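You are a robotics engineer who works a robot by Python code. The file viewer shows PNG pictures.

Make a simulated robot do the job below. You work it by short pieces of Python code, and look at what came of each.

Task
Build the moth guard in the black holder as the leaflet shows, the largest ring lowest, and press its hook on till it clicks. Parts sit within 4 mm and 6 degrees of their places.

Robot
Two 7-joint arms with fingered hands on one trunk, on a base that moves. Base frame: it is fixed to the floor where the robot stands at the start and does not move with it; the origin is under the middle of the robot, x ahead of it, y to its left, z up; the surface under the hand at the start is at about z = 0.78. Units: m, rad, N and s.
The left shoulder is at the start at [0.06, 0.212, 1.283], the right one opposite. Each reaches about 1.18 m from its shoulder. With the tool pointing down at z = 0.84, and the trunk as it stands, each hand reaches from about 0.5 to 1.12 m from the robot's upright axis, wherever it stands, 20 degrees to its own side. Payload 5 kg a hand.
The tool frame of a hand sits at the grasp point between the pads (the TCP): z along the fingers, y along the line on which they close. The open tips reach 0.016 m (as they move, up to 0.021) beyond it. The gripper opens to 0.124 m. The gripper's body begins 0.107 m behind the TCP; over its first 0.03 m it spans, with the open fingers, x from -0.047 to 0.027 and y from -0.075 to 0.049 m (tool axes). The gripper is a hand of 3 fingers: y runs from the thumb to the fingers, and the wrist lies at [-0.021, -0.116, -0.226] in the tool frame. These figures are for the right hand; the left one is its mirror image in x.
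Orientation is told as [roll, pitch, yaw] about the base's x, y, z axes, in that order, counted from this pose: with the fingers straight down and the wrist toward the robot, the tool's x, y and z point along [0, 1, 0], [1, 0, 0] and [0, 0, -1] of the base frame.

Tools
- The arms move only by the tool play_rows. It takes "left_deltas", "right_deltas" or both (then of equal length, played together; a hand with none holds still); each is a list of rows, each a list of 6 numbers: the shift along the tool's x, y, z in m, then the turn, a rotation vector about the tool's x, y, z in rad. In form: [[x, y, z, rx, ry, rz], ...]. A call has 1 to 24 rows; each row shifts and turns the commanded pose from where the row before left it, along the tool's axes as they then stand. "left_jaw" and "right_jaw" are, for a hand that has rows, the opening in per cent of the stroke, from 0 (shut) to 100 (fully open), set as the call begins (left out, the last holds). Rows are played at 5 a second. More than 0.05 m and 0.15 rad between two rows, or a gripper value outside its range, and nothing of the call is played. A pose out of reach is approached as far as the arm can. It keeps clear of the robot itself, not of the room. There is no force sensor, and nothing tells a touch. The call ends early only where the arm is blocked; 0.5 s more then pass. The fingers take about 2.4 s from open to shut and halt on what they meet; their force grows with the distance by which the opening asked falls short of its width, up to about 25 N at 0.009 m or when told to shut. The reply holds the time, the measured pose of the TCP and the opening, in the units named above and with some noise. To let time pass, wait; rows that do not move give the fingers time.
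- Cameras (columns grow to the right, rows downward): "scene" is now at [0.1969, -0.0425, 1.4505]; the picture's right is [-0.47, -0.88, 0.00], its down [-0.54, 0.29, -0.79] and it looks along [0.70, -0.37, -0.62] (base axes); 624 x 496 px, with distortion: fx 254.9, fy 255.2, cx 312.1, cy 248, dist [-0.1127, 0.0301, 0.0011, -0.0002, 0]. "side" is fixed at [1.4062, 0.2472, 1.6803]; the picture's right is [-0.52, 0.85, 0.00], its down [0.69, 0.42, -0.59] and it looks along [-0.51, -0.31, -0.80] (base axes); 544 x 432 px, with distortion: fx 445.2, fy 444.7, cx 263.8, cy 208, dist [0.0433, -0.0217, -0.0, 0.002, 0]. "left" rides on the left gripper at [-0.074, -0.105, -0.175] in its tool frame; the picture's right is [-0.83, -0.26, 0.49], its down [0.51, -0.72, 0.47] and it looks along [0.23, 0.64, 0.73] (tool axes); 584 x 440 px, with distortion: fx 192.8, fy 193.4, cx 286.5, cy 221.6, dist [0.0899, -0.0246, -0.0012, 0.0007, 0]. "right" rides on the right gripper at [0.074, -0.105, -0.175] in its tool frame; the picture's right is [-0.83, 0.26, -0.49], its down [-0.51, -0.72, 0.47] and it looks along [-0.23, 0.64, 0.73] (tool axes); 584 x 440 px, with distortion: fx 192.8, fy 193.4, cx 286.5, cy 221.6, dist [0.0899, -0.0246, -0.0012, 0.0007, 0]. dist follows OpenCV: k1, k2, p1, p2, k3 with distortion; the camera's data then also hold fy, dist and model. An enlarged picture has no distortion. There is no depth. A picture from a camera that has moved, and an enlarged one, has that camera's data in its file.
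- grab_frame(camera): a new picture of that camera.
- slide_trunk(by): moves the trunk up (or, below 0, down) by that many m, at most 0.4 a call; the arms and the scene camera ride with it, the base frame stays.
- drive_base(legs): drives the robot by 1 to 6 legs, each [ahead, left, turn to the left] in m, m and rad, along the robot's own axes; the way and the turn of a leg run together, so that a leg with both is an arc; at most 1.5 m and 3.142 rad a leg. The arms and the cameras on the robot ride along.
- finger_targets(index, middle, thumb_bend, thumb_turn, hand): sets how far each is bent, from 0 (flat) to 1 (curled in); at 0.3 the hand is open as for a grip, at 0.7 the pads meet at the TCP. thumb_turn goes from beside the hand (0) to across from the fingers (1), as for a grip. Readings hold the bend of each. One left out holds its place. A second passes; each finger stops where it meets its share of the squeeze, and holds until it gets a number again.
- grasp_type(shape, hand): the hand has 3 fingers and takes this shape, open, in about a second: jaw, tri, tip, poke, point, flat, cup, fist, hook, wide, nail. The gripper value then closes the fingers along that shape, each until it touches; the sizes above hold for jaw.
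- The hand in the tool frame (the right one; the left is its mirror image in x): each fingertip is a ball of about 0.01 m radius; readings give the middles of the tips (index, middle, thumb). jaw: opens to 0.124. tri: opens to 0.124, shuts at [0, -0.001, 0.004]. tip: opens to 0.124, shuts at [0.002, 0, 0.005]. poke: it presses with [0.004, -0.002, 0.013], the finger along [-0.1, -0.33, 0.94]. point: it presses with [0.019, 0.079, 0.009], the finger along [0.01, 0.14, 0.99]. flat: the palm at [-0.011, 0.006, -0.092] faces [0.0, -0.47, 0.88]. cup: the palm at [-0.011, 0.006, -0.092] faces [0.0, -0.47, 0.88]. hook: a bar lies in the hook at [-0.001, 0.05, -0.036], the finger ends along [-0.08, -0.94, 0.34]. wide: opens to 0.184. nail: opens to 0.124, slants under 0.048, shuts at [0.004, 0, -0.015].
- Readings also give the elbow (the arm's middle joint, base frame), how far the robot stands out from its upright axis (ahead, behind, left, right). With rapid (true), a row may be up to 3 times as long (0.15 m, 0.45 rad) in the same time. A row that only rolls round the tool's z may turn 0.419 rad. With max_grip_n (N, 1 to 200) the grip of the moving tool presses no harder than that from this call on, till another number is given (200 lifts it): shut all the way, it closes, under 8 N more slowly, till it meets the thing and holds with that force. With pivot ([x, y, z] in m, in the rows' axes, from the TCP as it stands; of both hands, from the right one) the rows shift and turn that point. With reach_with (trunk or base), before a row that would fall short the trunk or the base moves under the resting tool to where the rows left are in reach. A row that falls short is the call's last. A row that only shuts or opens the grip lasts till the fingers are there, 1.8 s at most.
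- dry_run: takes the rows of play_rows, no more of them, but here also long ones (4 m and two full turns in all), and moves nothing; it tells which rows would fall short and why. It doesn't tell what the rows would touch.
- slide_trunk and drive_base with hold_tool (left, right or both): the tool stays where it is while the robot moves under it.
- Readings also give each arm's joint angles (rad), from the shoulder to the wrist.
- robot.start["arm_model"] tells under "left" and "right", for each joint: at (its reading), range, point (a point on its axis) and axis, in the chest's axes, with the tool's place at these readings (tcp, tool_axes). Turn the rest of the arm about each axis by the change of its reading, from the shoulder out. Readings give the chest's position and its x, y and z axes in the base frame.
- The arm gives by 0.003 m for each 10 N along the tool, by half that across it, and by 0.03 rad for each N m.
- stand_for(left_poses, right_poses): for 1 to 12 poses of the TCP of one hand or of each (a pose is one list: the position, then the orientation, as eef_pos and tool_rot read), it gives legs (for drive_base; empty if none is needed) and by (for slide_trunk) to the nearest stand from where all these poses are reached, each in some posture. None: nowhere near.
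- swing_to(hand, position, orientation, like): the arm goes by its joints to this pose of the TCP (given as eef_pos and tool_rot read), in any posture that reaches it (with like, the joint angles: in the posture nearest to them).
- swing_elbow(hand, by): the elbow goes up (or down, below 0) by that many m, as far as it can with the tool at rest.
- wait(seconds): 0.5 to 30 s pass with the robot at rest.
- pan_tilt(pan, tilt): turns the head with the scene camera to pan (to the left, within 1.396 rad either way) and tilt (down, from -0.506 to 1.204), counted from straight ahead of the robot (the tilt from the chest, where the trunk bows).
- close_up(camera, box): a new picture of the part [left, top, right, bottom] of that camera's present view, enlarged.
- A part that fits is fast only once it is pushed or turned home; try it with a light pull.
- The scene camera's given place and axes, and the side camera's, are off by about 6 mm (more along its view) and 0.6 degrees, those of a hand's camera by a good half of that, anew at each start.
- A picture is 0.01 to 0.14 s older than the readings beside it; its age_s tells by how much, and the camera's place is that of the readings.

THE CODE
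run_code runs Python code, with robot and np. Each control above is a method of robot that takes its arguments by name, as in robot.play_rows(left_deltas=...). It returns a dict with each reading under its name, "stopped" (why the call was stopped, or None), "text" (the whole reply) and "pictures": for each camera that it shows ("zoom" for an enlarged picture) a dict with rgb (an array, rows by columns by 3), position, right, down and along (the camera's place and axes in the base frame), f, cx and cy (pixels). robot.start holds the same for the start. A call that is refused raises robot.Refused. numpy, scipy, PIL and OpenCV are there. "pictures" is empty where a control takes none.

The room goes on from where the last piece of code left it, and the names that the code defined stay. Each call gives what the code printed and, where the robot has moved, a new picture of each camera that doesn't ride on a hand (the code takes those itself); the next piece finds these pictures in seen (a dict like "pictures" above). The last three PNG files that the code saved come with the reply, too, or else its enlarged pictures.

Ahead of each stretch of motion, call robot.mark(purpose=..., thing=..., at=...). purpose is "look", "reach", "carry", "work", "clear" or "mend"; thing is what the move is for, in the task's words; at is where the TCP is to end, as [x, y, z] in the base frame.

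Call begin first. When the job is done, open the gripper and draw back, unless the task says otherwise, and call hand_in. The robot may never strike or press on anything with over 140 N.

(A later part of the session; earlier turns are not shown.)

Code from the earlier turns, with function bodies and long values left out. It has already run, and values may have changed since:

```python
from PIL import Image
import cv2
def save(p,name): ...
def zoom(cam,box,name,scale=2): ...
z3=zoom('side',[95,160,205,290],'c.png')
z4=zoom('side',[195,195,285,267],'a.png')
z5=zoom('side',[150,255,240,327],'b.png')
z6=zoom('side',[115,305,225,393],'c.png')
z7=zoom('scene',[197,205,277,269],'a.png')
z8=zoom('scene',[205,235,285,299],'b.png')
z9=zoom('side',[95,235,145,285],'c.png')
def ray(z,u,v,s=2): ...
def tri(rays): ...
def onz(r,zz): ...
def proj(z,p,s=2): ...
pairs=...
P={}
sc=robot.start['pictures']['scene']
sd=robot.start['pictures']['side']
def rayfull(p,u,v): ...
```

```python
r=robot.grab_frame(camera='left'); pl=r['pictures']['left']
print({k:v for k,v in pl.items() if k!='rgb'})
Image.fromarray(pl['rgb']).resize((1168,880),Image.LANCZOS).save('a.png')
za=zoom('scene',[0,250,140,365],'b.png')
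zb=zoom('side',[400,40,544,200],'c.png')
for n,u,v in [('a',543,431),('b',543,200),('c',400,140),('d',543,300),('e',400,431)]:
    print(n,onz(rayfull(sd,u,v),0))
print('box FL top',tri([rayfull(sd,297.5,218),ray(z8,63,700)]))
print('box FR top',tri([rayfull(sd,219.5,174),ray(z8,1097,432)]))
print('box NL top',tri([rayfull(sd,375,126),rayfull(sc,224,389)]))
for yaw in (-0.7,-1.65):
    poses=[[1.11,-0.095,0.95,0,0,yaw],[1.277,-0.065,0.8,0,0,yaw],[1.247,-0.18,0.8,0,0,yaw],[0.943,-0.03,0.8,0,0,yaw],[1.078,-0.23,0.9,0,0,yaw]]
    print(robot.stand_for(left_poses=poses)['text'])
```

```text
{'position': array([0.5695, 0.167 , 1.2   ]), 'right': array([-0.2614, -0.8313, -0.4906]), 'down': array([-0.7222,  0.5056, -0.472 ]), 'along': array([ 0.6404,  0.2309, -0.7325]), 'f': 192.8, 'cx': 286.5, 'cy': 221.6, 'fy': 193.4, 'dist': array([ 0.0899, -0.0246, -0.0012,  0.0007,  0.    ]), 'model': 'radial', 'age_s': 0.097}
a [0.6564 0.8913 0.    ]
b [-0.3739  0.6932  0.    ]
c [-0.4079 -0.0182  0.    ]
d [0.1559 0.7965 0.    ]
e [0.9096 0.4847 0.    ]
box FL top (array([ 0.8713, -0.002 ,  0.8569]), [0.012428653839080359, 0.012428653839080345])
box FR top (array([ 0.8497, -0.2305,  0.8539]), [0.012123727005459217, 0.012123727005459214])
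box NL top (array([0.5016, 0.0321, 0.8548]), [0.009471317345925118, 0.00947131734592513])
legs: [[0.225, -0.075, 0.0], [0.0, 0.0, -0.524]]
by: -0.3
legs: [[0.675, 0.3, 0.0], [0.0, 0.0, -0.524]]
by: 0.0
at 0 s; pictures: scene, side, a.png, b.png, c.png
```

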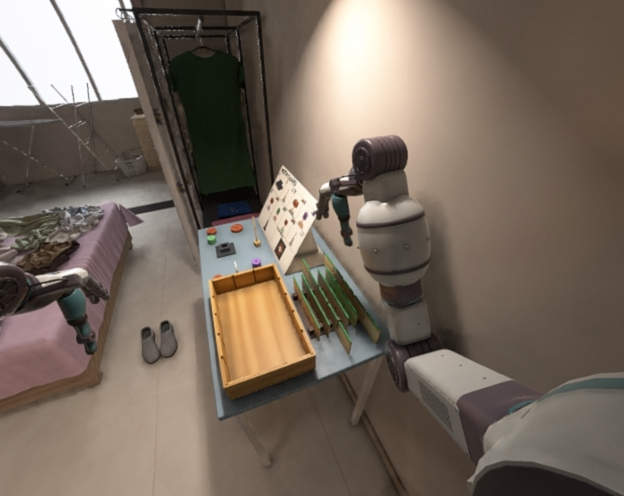

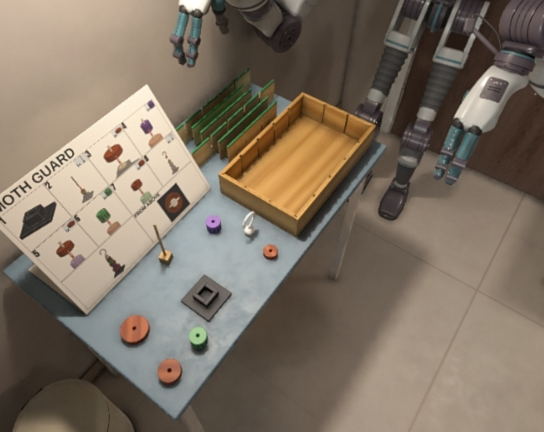

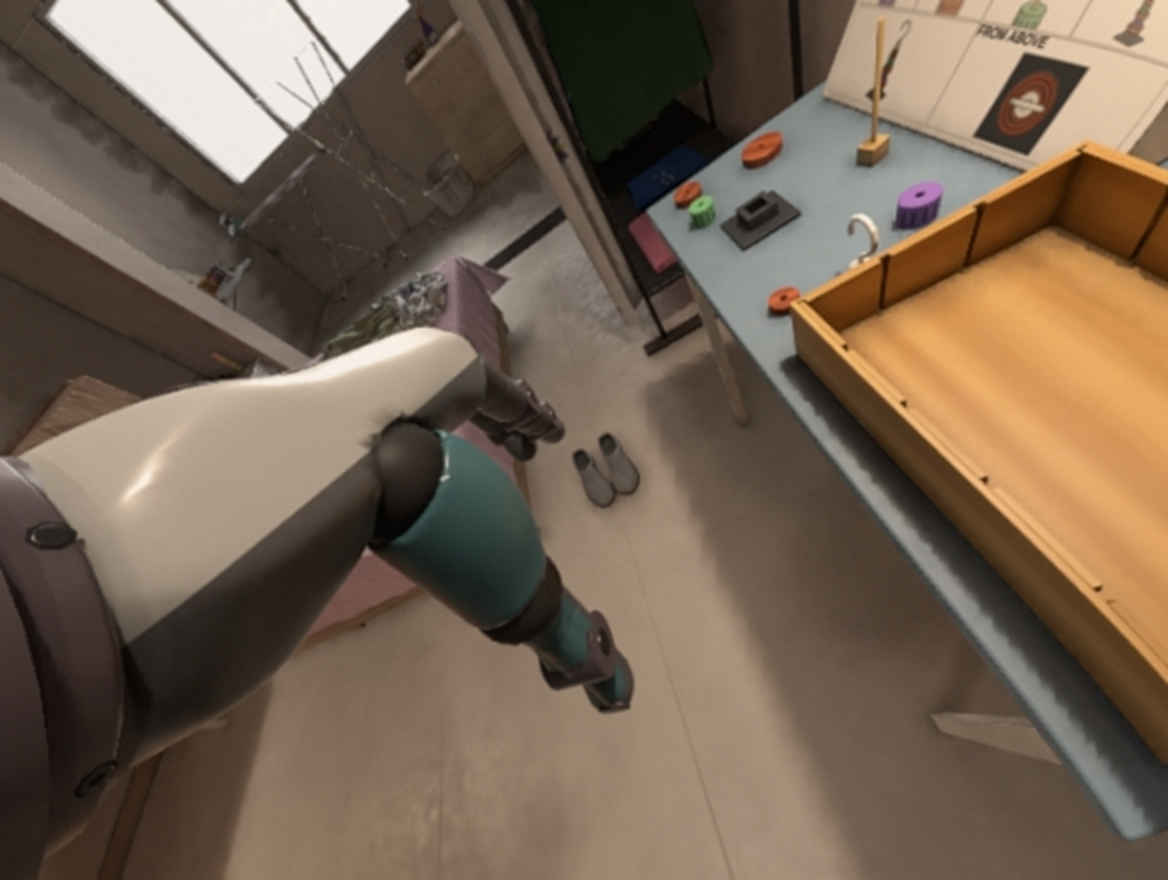

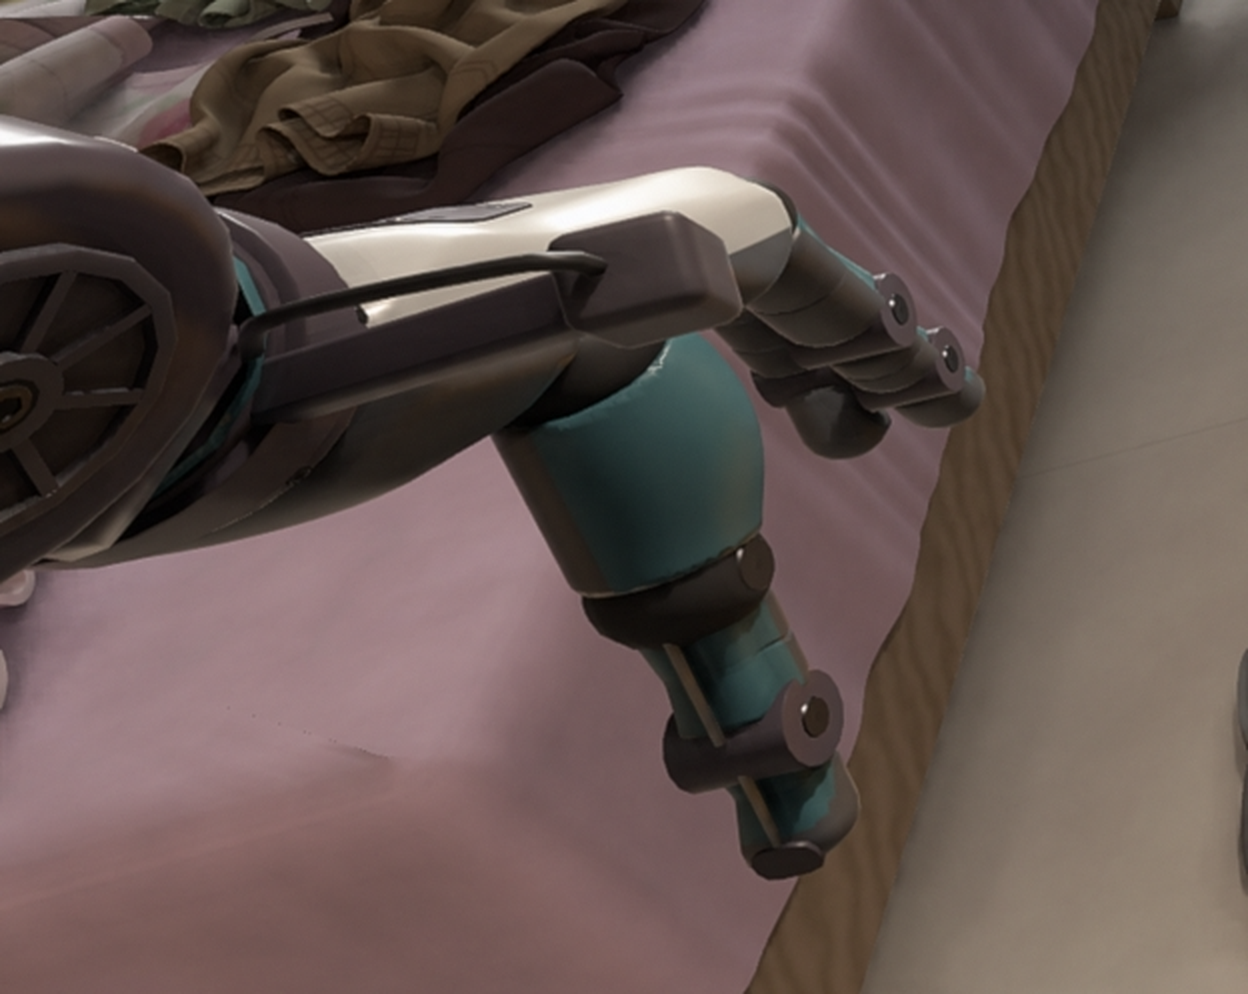

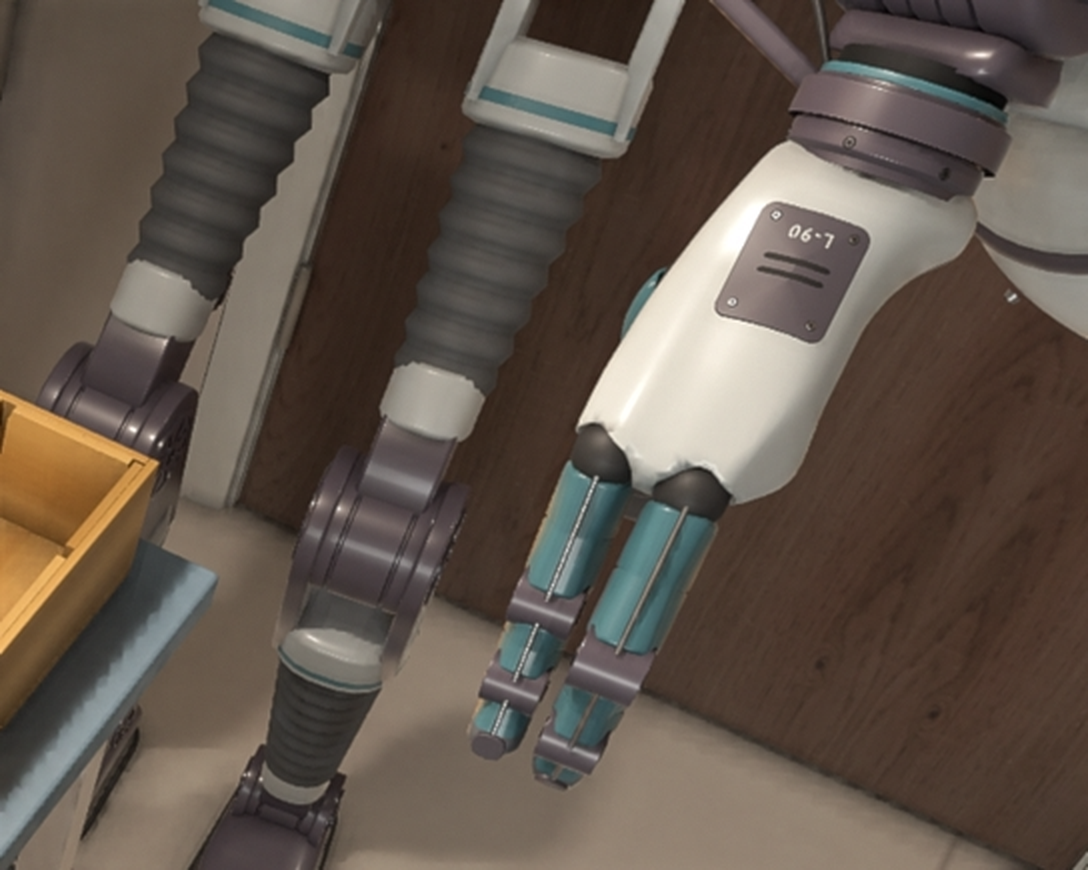

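```python
from scipy.spatial.transform import Rotation as Rot
from scipy.optimize import least_squares
R0=np.array([[0,1,0],[1,0,0],[0,0,-1.]]).T
def Rtool(rpy): return Rot.from_euler('xyz',rpy).as_matrix()@R0
AM=robot.start['arm_model']
def fk(side,q):
    m=AM[side]; R=np.eye(3); t=np.zeros(3); pts=[]
    for i in range(7):
        a=np.array(m['axis'][i]); a=a/np.linalg.norm(a); p=np.array(m['point'][i])
        pts.append(R@p+t)
        Ri=Rot.from_rotvec(a*(q[i]-m['at'][i])).as_matrix()
        t=R@(p-Ri@p)+t; R=R@Ri
    return R@np.array(m['tcp'])+t, R@np.array(m['tool_axes']).T, pts
C0=np.array(robot.start['chest position']); CR0=np.array(robot.start['chest axes']).T
def ik(side,p,R,base,q0=None,w=0.01):
    Rb=Rot.from_euler('z',base[2]).as_matrix(); c=Rb@C0+[base[0],base[1],0]; CR=Rb@CR0
    pl_=CR.T@(np.array(p)-c); Rl=CR.T@R; m=AM[side]; rg=np.array(m['range'])
    q0=np.array(m['at']) if q0 is None else q0
    def f(q):
        a,b,_=fk(side,q); return np.r_[(a-pl_)*10,Rot.from_matrix(b@Rl.T).as_rotvec()*3,w*(q-q0)]
    s=least_squares(f,np.clip(q0,rg[:,0]+1e-3,rg[:,1]-1e-3),bounds=(rg[:,0],rg[:,1]))
    a,b,pts=fk(side,s.x)
    return s.x,np.linalg.norm(s.fun[:6]),CR@pts[3]+c
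for base in [(0.663,0.579,-1.134),(0.62,0.52,-1.05)]:
    print(base)
    for nm,p,yaws in [('hold hi',[1.11,-0.095,0.99],(-0.4,-0.7,-1.1,-1.66)),('hold lo',[1.11,-0.095,0.82],(-0.4,-0.7,-1.1)),('mid',[1.277,-0.065,0.795],(-0.4,-0.7,-1.1)),('big',[1.247,-0.18,0.795],(-0.4,-0.7,-1.1)),('small',[0.943,-0.03,0.795],(-0.7,-1.1,-1.66)),('hook',[0.93,-0.11,0.795],(-1.66,)),('rod',[1.078,-0.23,0.9],(-0.4,-0.7,-1.1))]:
        for y in yaws:
            q,e,el=ik('left',p,Rtool([0,0,y]),base); print('  ',nm,y,q.round(2),round(e,4),el.round(2))
LOG={}
def shot(key,cam,box=None,name=None,scale=2):
    r=robot.close_up(camera=cam,box=box) if box is not None else robot.grab_frame(camera=cam)
    z=dict(r['pictures']['zoom' if box is not None else cam]); z['cam']=cam; z['box']=box
    z['read']={k:v for k,v in r.items() if k not in('pictures','text')}
    LOG[key]=z
    if name:
        im=Image.fromarray(np.asarray(z['rgb']).astype(np.uint8)); im.resize((int(im.width*scale),int(im.height*scale)),Image.LANCZOS).save(name)
    return z
z=shot('L0a','left',[325,55,422,128],'a.png'); print(z['read'])
z=shot('L0b','left',[375,70,495,160],'b.png')
z=shot('L0c','left',[385,0,505,90],'c.png')
```

```text
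(0.663, 0.579, -1.134)
   hold hi -0.4 [ 1.32  0.37 -0.8   1.7   0.23 -2.01  1.33] 0.0001 [1.17 0.34 1.03]
   hold hi -0.7 [ 1.2   0.34 -0.63  1.76  0.18 -1.87  0.97] 0.0 [1.15 0.36 0.99]
   hold hi -1.1 [ 1.18  0.41 -0.59  1.79  0.4  -1.68  0.65] 0.0 [1.18 0.38 0.99]
   hold hi -1.66 [ 1.18  0.46 -0.52  1.72  0.76 -1.5   0.11] 0.0 [1.2 0.4 1. ]
   hold lo -0.4 [ 1.04  0.27 -0.68  1.58 -0.04 -1.76  1.26] 0.0001 [1.1  0.39 0.93]
   hold lo -0.7 [ 1.01  0.33 -0.66  1.64  0.07 -1.6   1.02] 0.0 [1.12 0.41 0.92]
   hold lo -1.1 [ 0.99  0.41 -0.63  1.67  0.28 -1.39  0.66] 0.0 [1.15 0.44 0.93]
   mid -0.4 [ 1.02  0.43 -0.55  1.47  0.06 -1.55  1.12] 0.0 [1.16 0.44 0.94]
   mid -0.7 [ 0.99  0.48 -0.52  1.51  0.19 -1.38  0.86] 0.0 [1.18 0.46 0.94]
   mid -1.1 [ 0.98  0.54 -0.49  1.5   0.45 -1.2   0.44] 0.0 [1.2  0.48 0.95]
   big -0.4 [ 1.23  0.25 -0.64  1.11  0.03 -1.44  1.15] 0.0001 [1.12 0.33 0.99]
   big -0.7 [ 1.19  0.3  -0.61  1.17  0.14 -1.3   0.87] 0.0001 [1.14 0.35 0.98]
   big -1.1 [ 1.17  0.36 -0.58  1.19  0.39 -1.14  0.43] 0.0001 [1.16 0.37 0.98]
   small -0.7 [ 0.88  0.24 -0.83  1.85 -0.1  -1.78  1.19] 0.0001 [1.06 0.43 0.88]
   small -1.1 [ 0.86  0.32 -0.8   1.9   0.07 -1.56  0.87] 0.0 [1.09 0.46 0.88]
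   small -1.66 [ 0.88  0.42 -0.75  1.88  0.45 -1.3   0.33] 0.0 [1.13 0.48 0.9 ]
   hook -1.66 [ 0.99  0.29 -0.77  1.67  0.45 -1.26  0.29] 0.0 [1.1  0.41 0.91]
   rod -0.4 [ 1.33  0.07 -0.73  1.19 -0.01 -1.72  1.25] 0.0001 [1.06 0.26 1.02]
   rod -0.7 [ 1.29  0.13 -0.72  1.29  0.09 -1.58  1.  ] 0.0001 [1.08 0.28 1.  ]
   rod -1.1 [ 1.27  0.2  -0.68  1.34  0.28 -1.41  0.63] 0.0001 [1.11 0.3  1.  ]
(0.62, 0.52, -1.05)
   hold hi -0.4 [ 1.26  0.38 -0.74  1.79  0.21 -2.01  1.24] 0.0001 [1.15 0.34 1.01]
   hold hi -0.7 [ 1.17  0.37 -0.62  1.84  0.22 -1.86  0.92] 0.0 [1.13 0.36 0.98]
   hold hi -1.1 [ 1.15  0.44 -0.57  1.85  0.45 -1.67  0.6 ] 0.0 [1.16 0.39 0.98]
   hold hi -1.66 [ 1.16  0.48 -0.51  1.77  0.82 -1.51  0.05] 0.0 [1.17 0.4  0.99]
   hold lo -0.4 [ 1.    0.3  -0.68  1.66 -0.02 -1.75  1.2 ] 0.0 [1.08 0.39 0.92]
   hold lo -0.7 [ 0.97  0.37 -0.66  1.72  0.1  -1.58  0.96] 0.0 [1.1  0.42 0.92]
   hold lo -1.1 [ 0.96  0.44 -0.63  1.73  0.32 -1.38  0.6 ] 0.0 [1.12 0.44 0.92]
   mid -0.4 [ 1.    0.45 -0.54  1.51  0.09 -1.52  1.06] 0.0 [1.13 0.43 0.94]
   mid -0.7 [ 0.97  0.5  -0.52  1.54  0.23 -1.36  0.79] 0.0 [1.15 0.46 0.94]
   mid -1.1 [ 0.96  0.56 -0.49  1.52  0.5  -1.18  0.36] 0.0 [1.16 0.48 0.95]
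   big -0.4 [ 1.19  0.27 -0.64  1.19  0.05 -1.44  1.09] 0.0001 [1.1  0.32 0.97]
   big -0.7 [ 1.15  0.32 -0.61  1.25  0.17 -1.3   0.81] 0.0001 [1.11 0.35 0.97]
   big -1.1 [ 1.15  0.37 -0.58  1.24  0.43 -1.14  0.36] 0.0001 [1.13 0.37 0.97]
   small -0.7 [ 0.83  0.29 -0.83  1.95 -0.09 -1.76  1.13] 0.0001 [1.04 0.44 0.87]
   small -1.1 [ 0.81  0.38 -0.79  1.99  0.11 -1.54  0.81] 0.0 [1.07 0.47 0.88]
   small -1.66 [ 0.84  0.47 -0.75  1.96  0.5  -1.29  0.27] 0.0 [1.11 0.49 0.9 ]
   hook -1.66 [ 0.95  0.34 -0.78  1.76  0.49 -1.27  0.24] 0.0 [1.08 0.41 0.91]
   rod -0.4 [ 1.27  0.1  -0.74  1.33  0.   -1.75  1.2 ] 0.0001 [1.05 0.25 1.  ]
   rod -0.7 [ 1.24  0.16 -0.72  1.4   0.11 -1.6   0.95] 0.0001 [1.07 0.28 0.99]
   rod -1.1 [ 1.22  0.23 -0.69  1.44  0.31 -1.42  0.58] 0.0 [1.09 0.3  0.98]
{'stopped': None, '6.32 times; it has an f, cx and cy of its own': ''}
at 0 s; pictures: a.png, b.png, c.png
```

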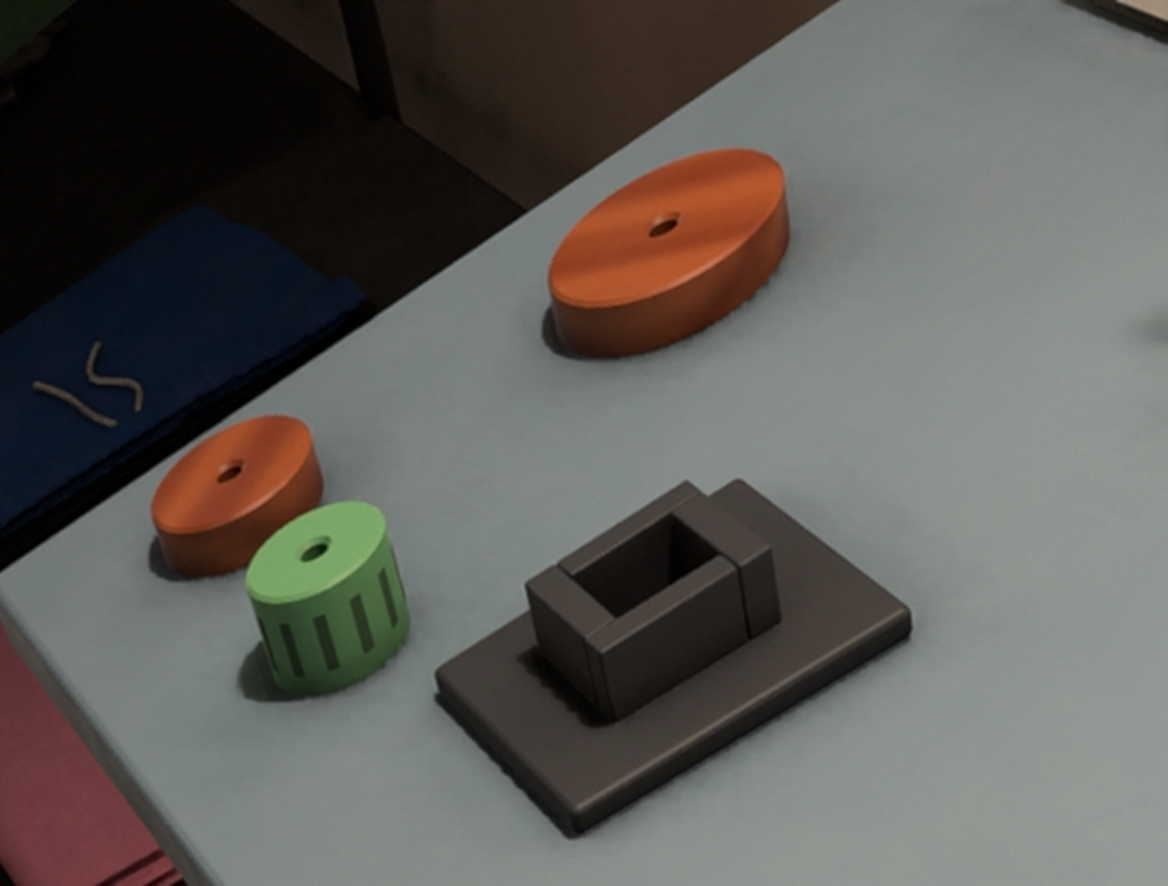

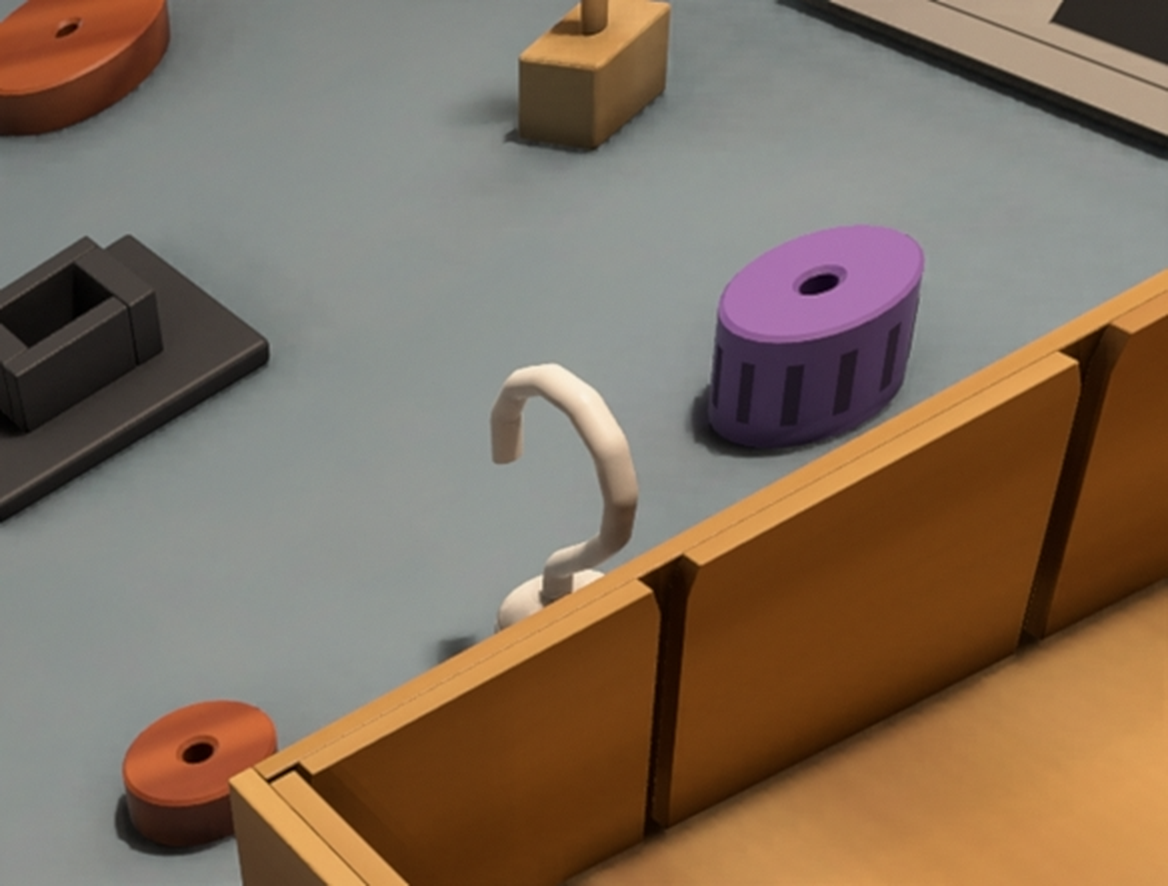

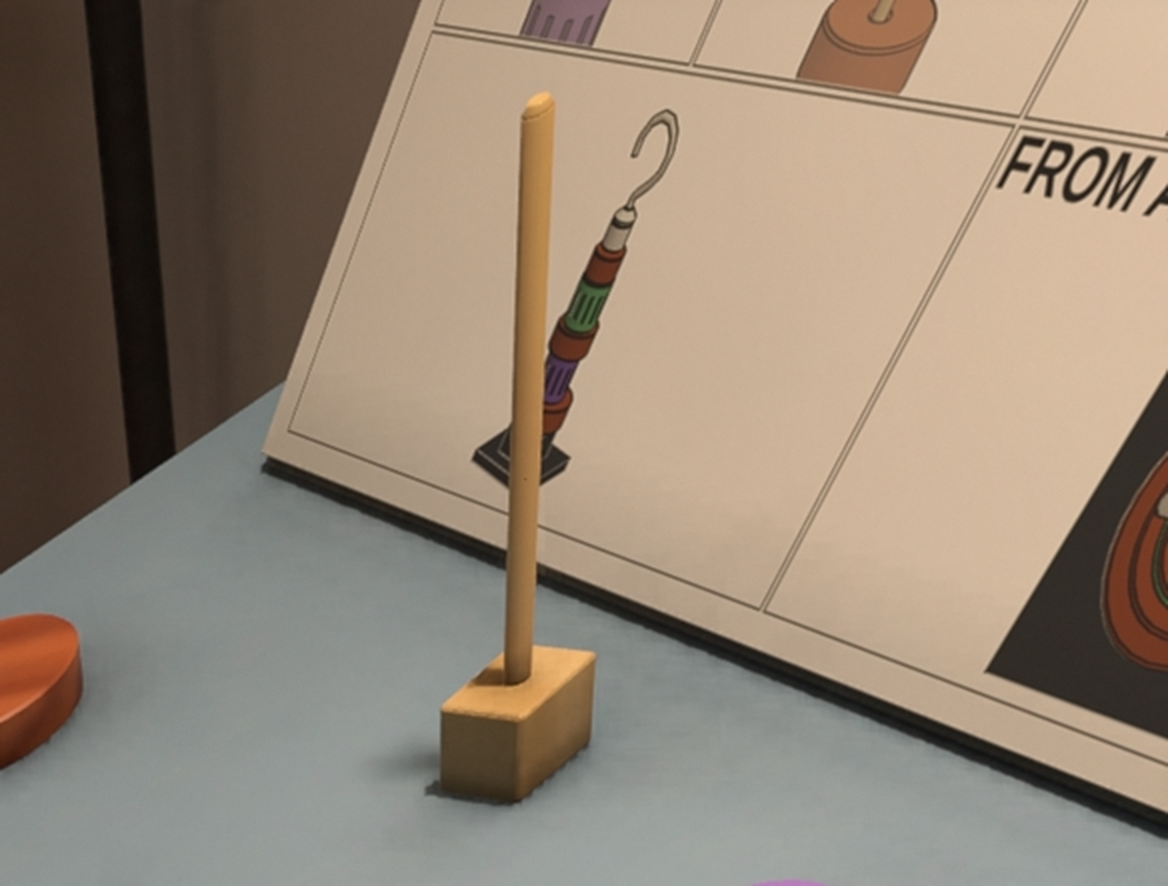

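```python
def projfull(p,X):
    q=np.atleast_2d(X)-p['position']; c=np.c_[q@p['right'],q@p['down'],q@p['along']]
    K=np.array([[p['f'],0,p['cx']],[0,p.get('fy',p['f']),p['cy']],[0,0,1]],float)
    uv=cv2.projectPoints(c,np.zeros(3),np.zeros(3),K,np.array(p['dist'],float))[0][:,0]
    ok=(c[:,2]>0)&(np.hypot(c[:,0],c[:,1])/np.abs(c[:,2])<2.0)
    return uv,ok
c=np.array([0.779,-0.201]); pts=[]
for a in np.linspace(0,-1.22,25):
    R=Rot.from_euler('z',a).as_matrix()[:2,:2]
    for b in [(-.26,.3),(-.26,-.3),(.25,.3),(.25,-.3),(0,0)]:
        pts.append(np.r_[c+R@(np.array(b)-c),0])
for p,n in((sc,'a.png'),(pl,'b.png'),(sd,'c.png')):
    im=cv2.resize(np.array(p['rgb']),None,fx=2,fy=2); uv,ok=projfull(p,np.array(pts))
    for u,o in zip(uv,ok):
        if o: cv2.circle(im,tuple((u*2).astype(int).tolist()),3,(255,0,0),-1)
    Image.fromarray(im).save(n)
```

```text
at 0 s; pictures: a.png, b.png, c.png
```

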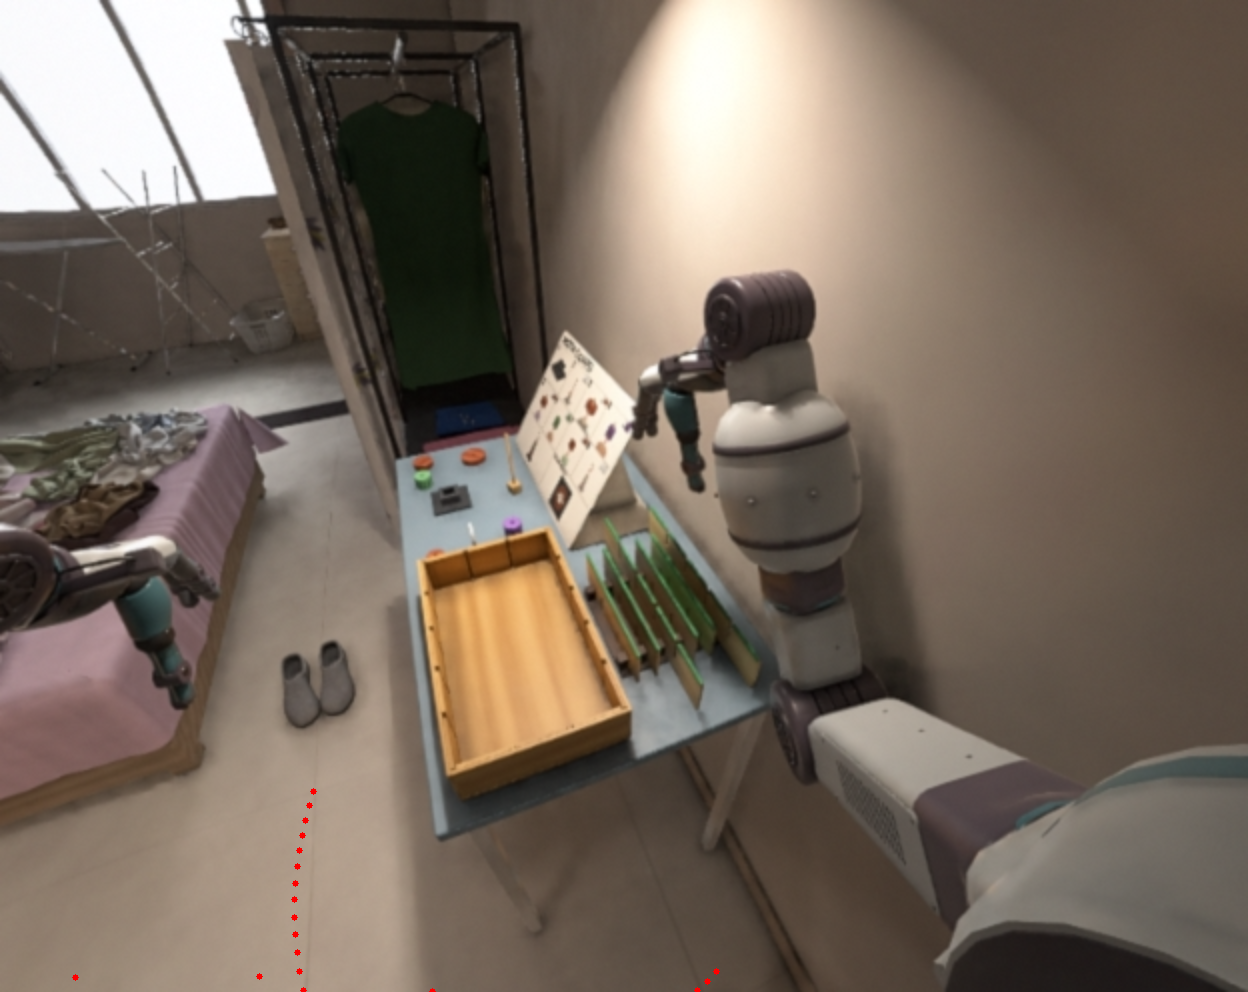

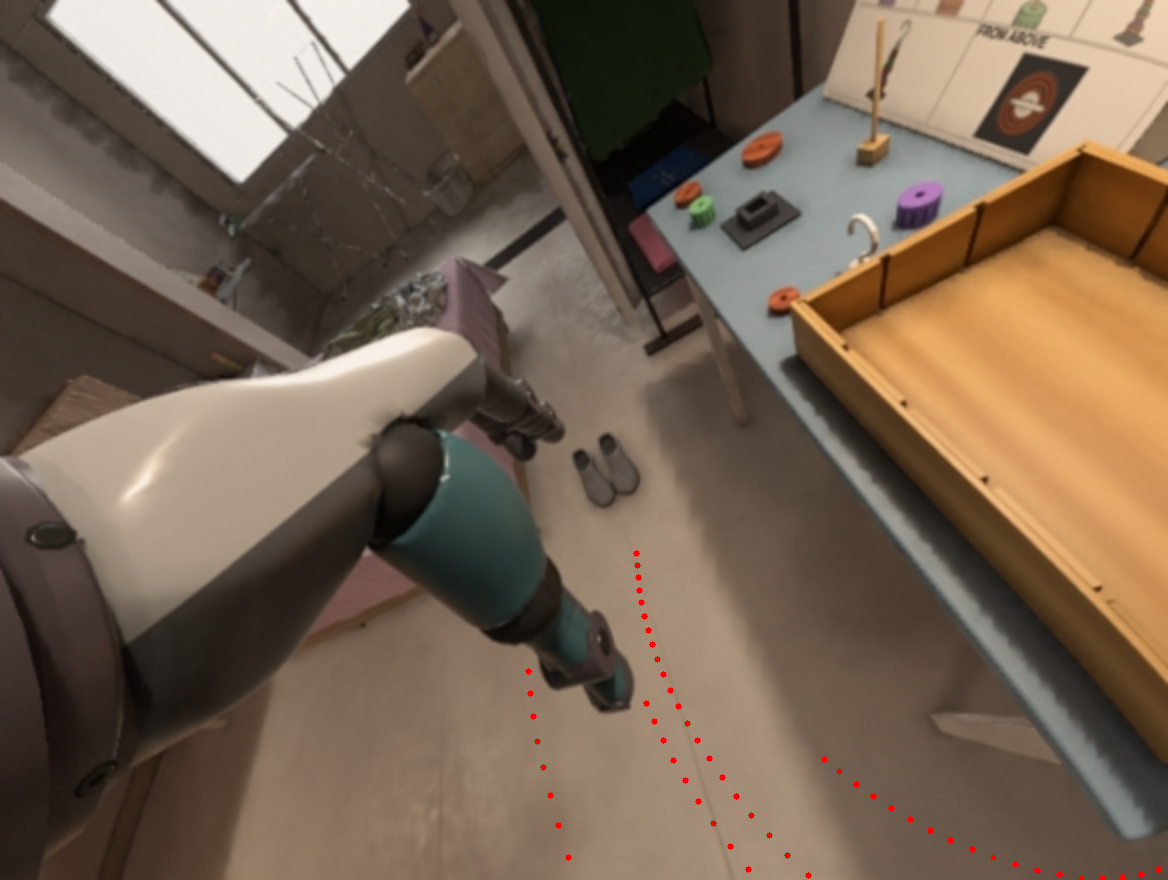

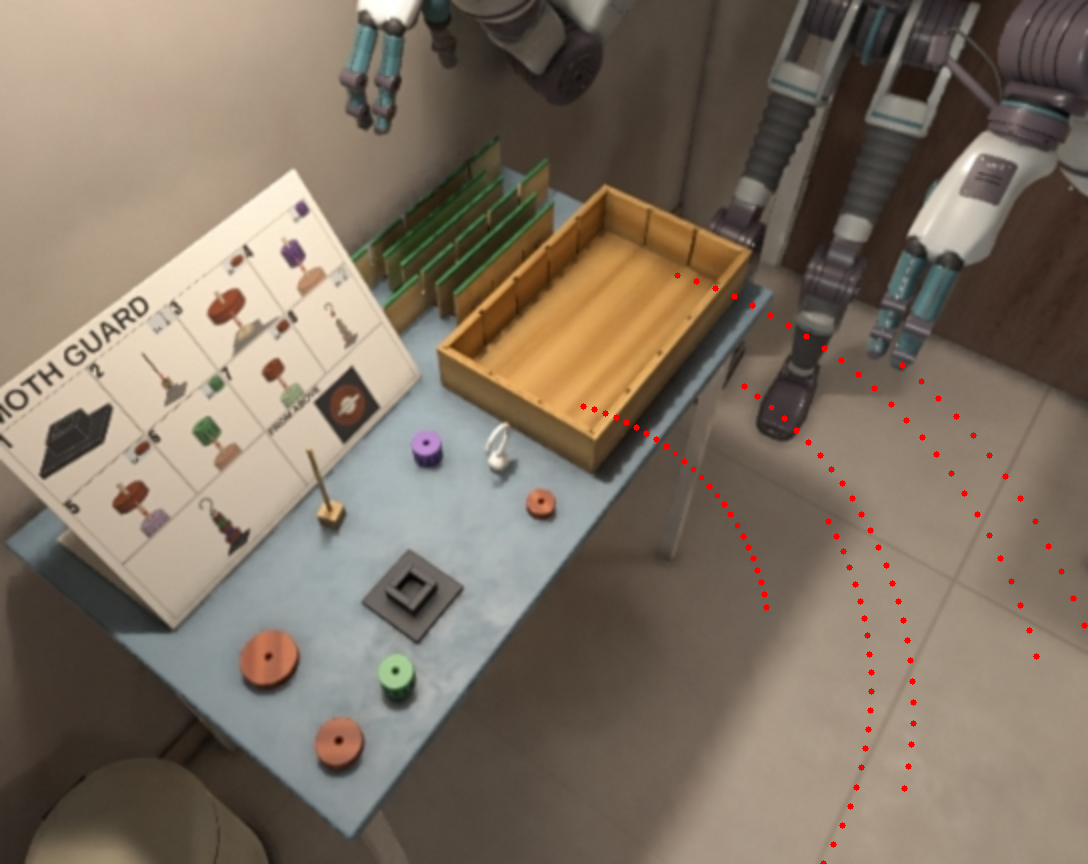

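```python
robot.mark(purpose='reach',thing='rod of the moth guard (stand at the table)',at=[1.159,0.049,1.025])
r=robot.drive_base(legs=[[0.245,0.95,-1.22]])
print(r['text'])
```

```text
clock: 8.8
left_eef_pos: [1.1574, 0.0525, 1.026]
left_tool_rot: [0.0, 0.0, -1.22]
left_gripper_width: 0.1237
left_shape: jaw
left_bend: [0.3, 0.3, 0.3, 0.97]
left_fingertips: [[-0.0087, 0.0713, 0.0041], [0.0152, 0.0713, 0.0051], [-0.0001, -0.0723, 0.0027]]
left_joint angles: [0.99, 0.686, -0.365, 2.149, 0.618, -1.759, 0.628]
left_elbow: [1.2783, 0.4983, 0.9873]
right_eef_pos: [0.6048, -0.1665, 1.0708]
right_tool_rot: [-0.001, -0.001, -1.218]
right_gripper_width: 0.1236
right_shape: jaw
right_bend: [0.3, 0.3, 0.3, 0.97]
right_fingertips: [[0.0099, 0.071, 0.0042], [-0.0166, 0.0716, 0.005], [0.0005, -0.0725, 0.0015]]
right_joint angles: [0.979, 0.321, 0.159, 2.053, 0.363, -2.005, 0.014]
right_elbow: [0.4652, 0.1601, 0.9236]
trunk travel left (down, up): [-0.474, 0.09]
robot x, y, heading: [0.6973, 0.6022, -1.218]
stands out: [0.785, 0.26, 0.598, 0.451]
chest position: [0.7122, 0.5636, 1.2915]
chest axes: [[0.3181, -0.8633, -0.3917], [0.9384, 0.3456, 0.0004], [0.135, -0.3677, 0.9201]]
head pan, tilt: [-0.487, 0.663]
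cut short: leg 1
at 9 s; pictures: scene, side
```

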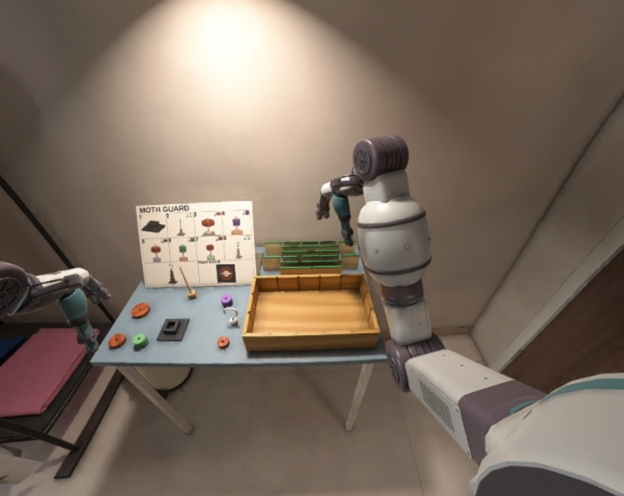

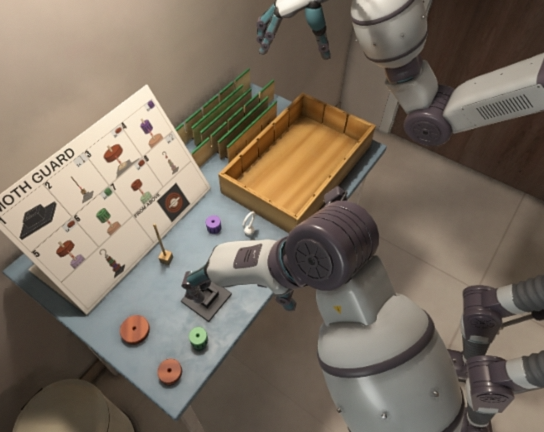

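```python
print(r['stopped']); RD1=r
z=shot('S1leaf','scene',[128,195,264,295],'a.png')
z=shot('S1a','scene',[103,285,203,365],'b.png')
z=shot('S1b','scene',[150,262,260,352],'c.png')
print({k:v for k,v in z.items() if k!='rgb'})
print({k:v for k,v in seen['scene'].items() if k!='rgb'})
```

```text
None
{'position': array([0.726 , 0.403 , 1.4505]), 'right': array([-0.9911,  0.1333, -0.0005]), 'down': array([ 0.0824,  0.6099, -0.7882]), 'along': array([-0.1047, -0.7812, -0.6154]), 'f': 1316.3, 'cx': 891.6, 'cy': -72.5, 'age_s': 0.107, 'cam': 'scene', 'box': [150, 262, 260, 352], 'read': {'stopped': None, '5.16 times; it has an f, cx and cy of its own': ''}}
{'position': array([0.726 , 0.403 , 1.4505]), 'right': array([-0.9911,  0.1333, -0.0005]), 'down': array([ 0.0824,  0.6099, -0.7882]), 'along': array([-0.1047, -0.7812, -0.6154]), 'f': 254.9, 'cx': 312.1, 'cy': 248.0, 'fy': 255.2, 'dist': array([-0.1127,  0.0301,  0.0011, -0.0002,  0.    ]), 'model': 'radial', 'age_s': 0.107}
at 9 s; pictures: a.png, b.png, c.png
```

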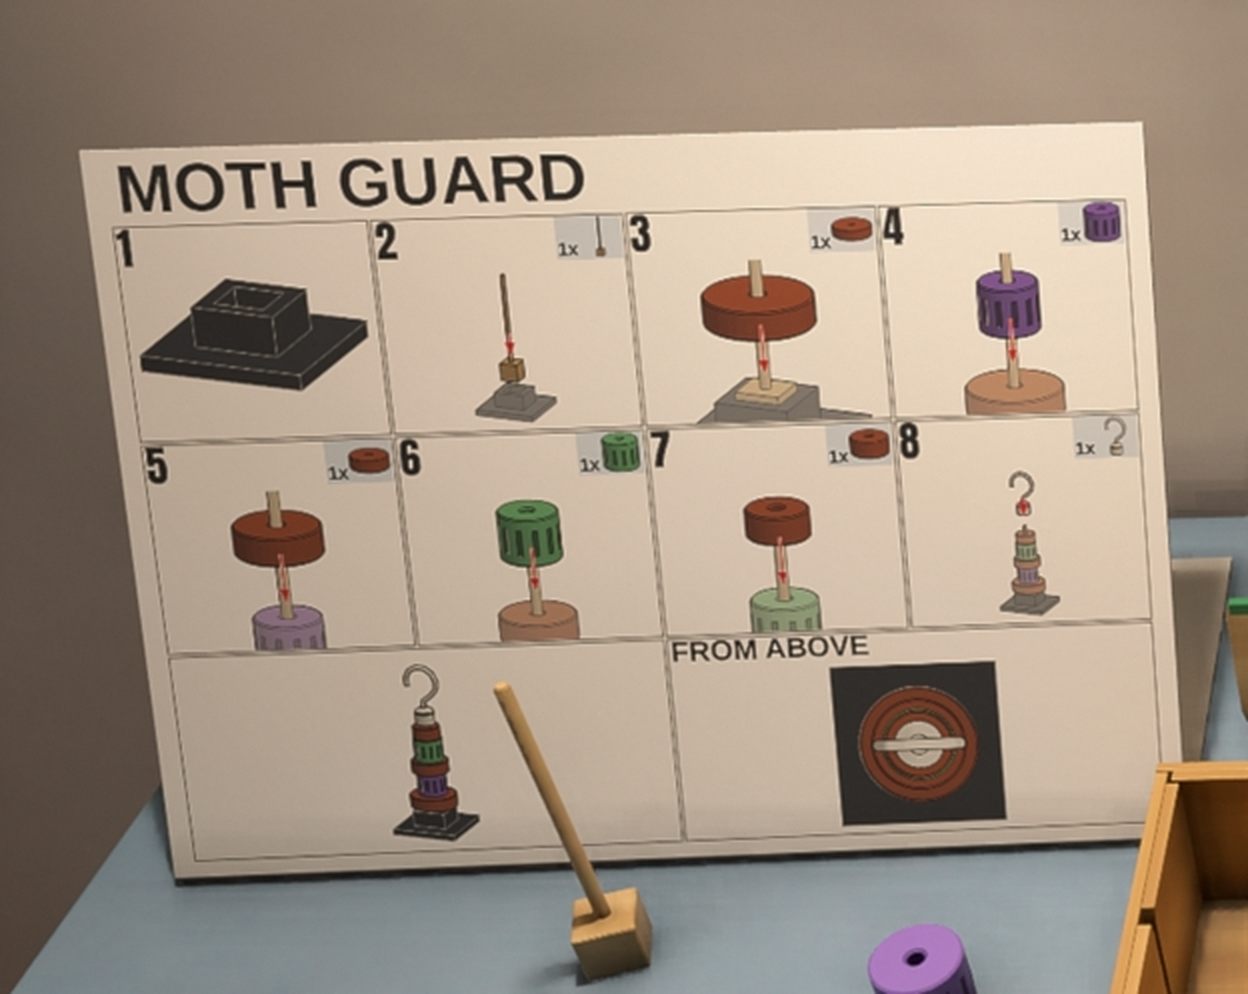

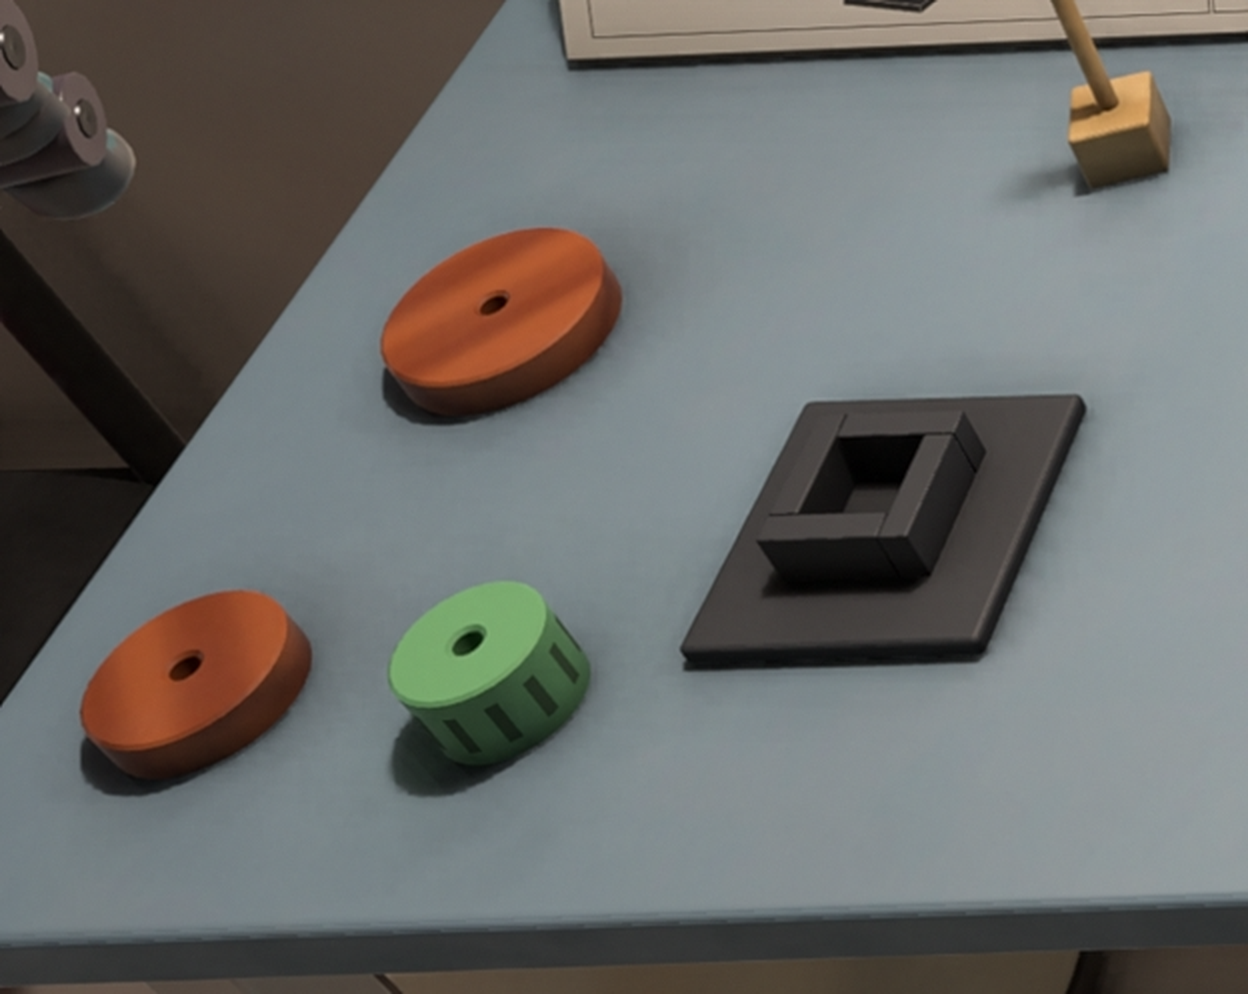

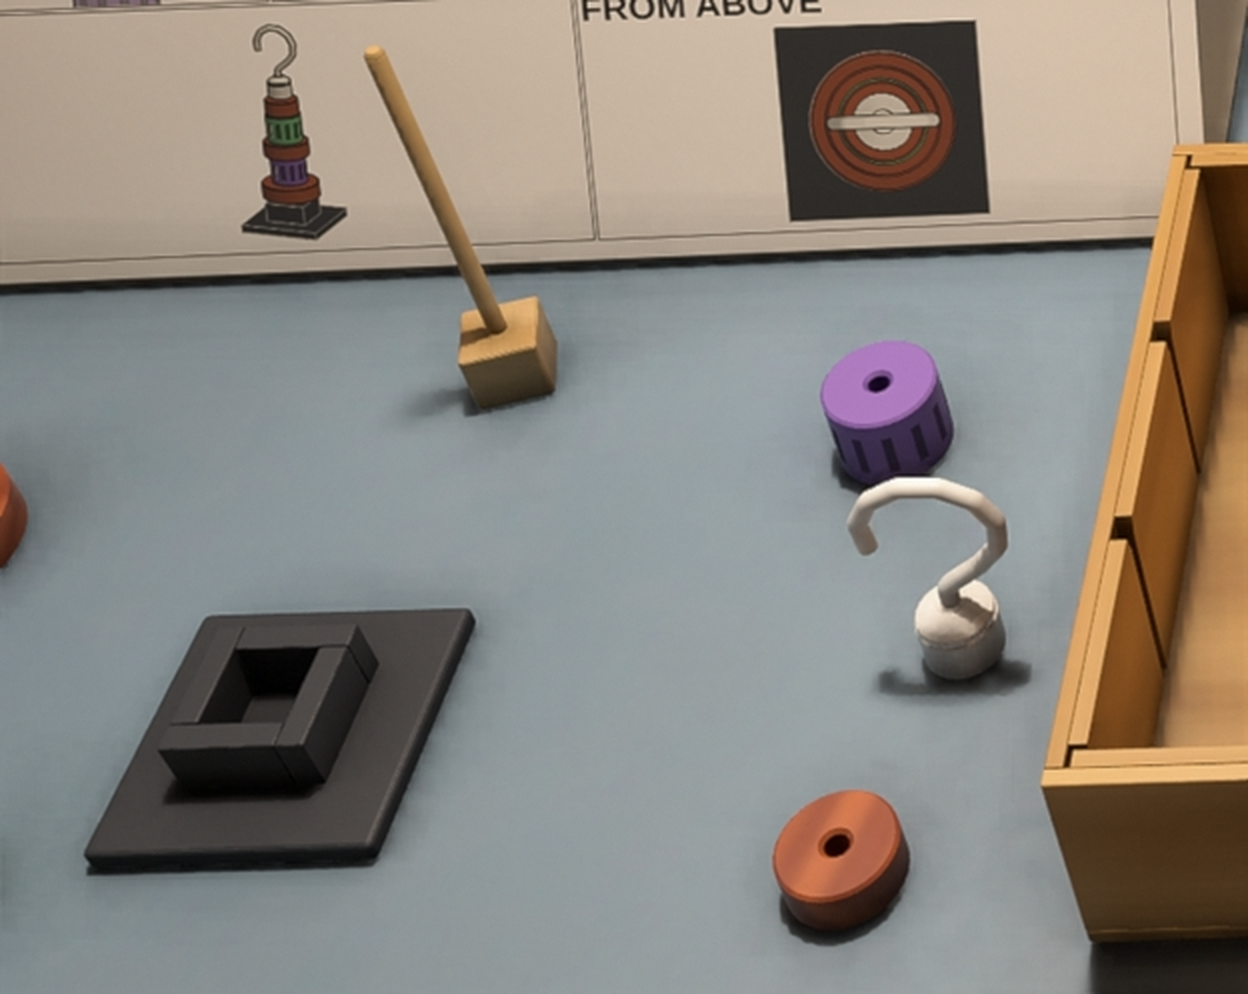

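```python
z=shot('L1','left',None,'a.png'); print({k:v for k,v in z.items() if k!='rgb'})
def boxat(cam_pic,X,w=100,aspect=None):
    uv,_=projfull(cam_pic,np.array(X,float)); H,W=cam_pic['rgb'].shape[:2]
    c=(uv.min(0)+uv.max(0))/2; ext=uv.max(0)-uv.min(0)
    w=max(w,ext[0]+w*0.4,(ext[1]+w*0.3)*W/H); h=w*H/W
    l=float(np.clip(c[0]-w/2,0,W-w)); t=float(np.clip(c[1]-h/2,0,H-h))
    return [int(round(l)),int(round(t)),int(round(l+w)),int(round(t+h))]
z=shot('L1a','left',boxat(LOG['L1'],[P['plateA'],P['plateB'],P['plateC'],P['plateD'],P['green'],P['mid'],P['big']]),'b.png'); print(z['box'])
z=shot('L1b','left',boxat(LOG['L1'],[P['rodtip'],P['rodbase'],P['plateA'],P['plateC']]),'c.png'); print(z['box'])
```

```text
{'position': array([1.0528, 0.1242, 1.2011]), 'right': array([-0.8696, -0.0419, -0.492 ]), 'down': array([ 0.2263,  0.8517, -0.4727]), 'along': array([ 0.4388, -0.5224, -0.7311]), 'f': 192.8, 'cx': 286.5, 'cy': 221.6, 'fy': 193.4, 'dist': array([ 0.0899, -0.0246, -0.0012,  0.0007,  0.    ]), 'model': 'radial', 'age_s': 0.098, 'cam': 'left', 'box': None, 'read': {'stopped': None, 'taken': ''}}
[272, 186, 400, 282]
[267, 126, 451, 265]
at 9 s; pictures: a.png, b.png, c.png
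```

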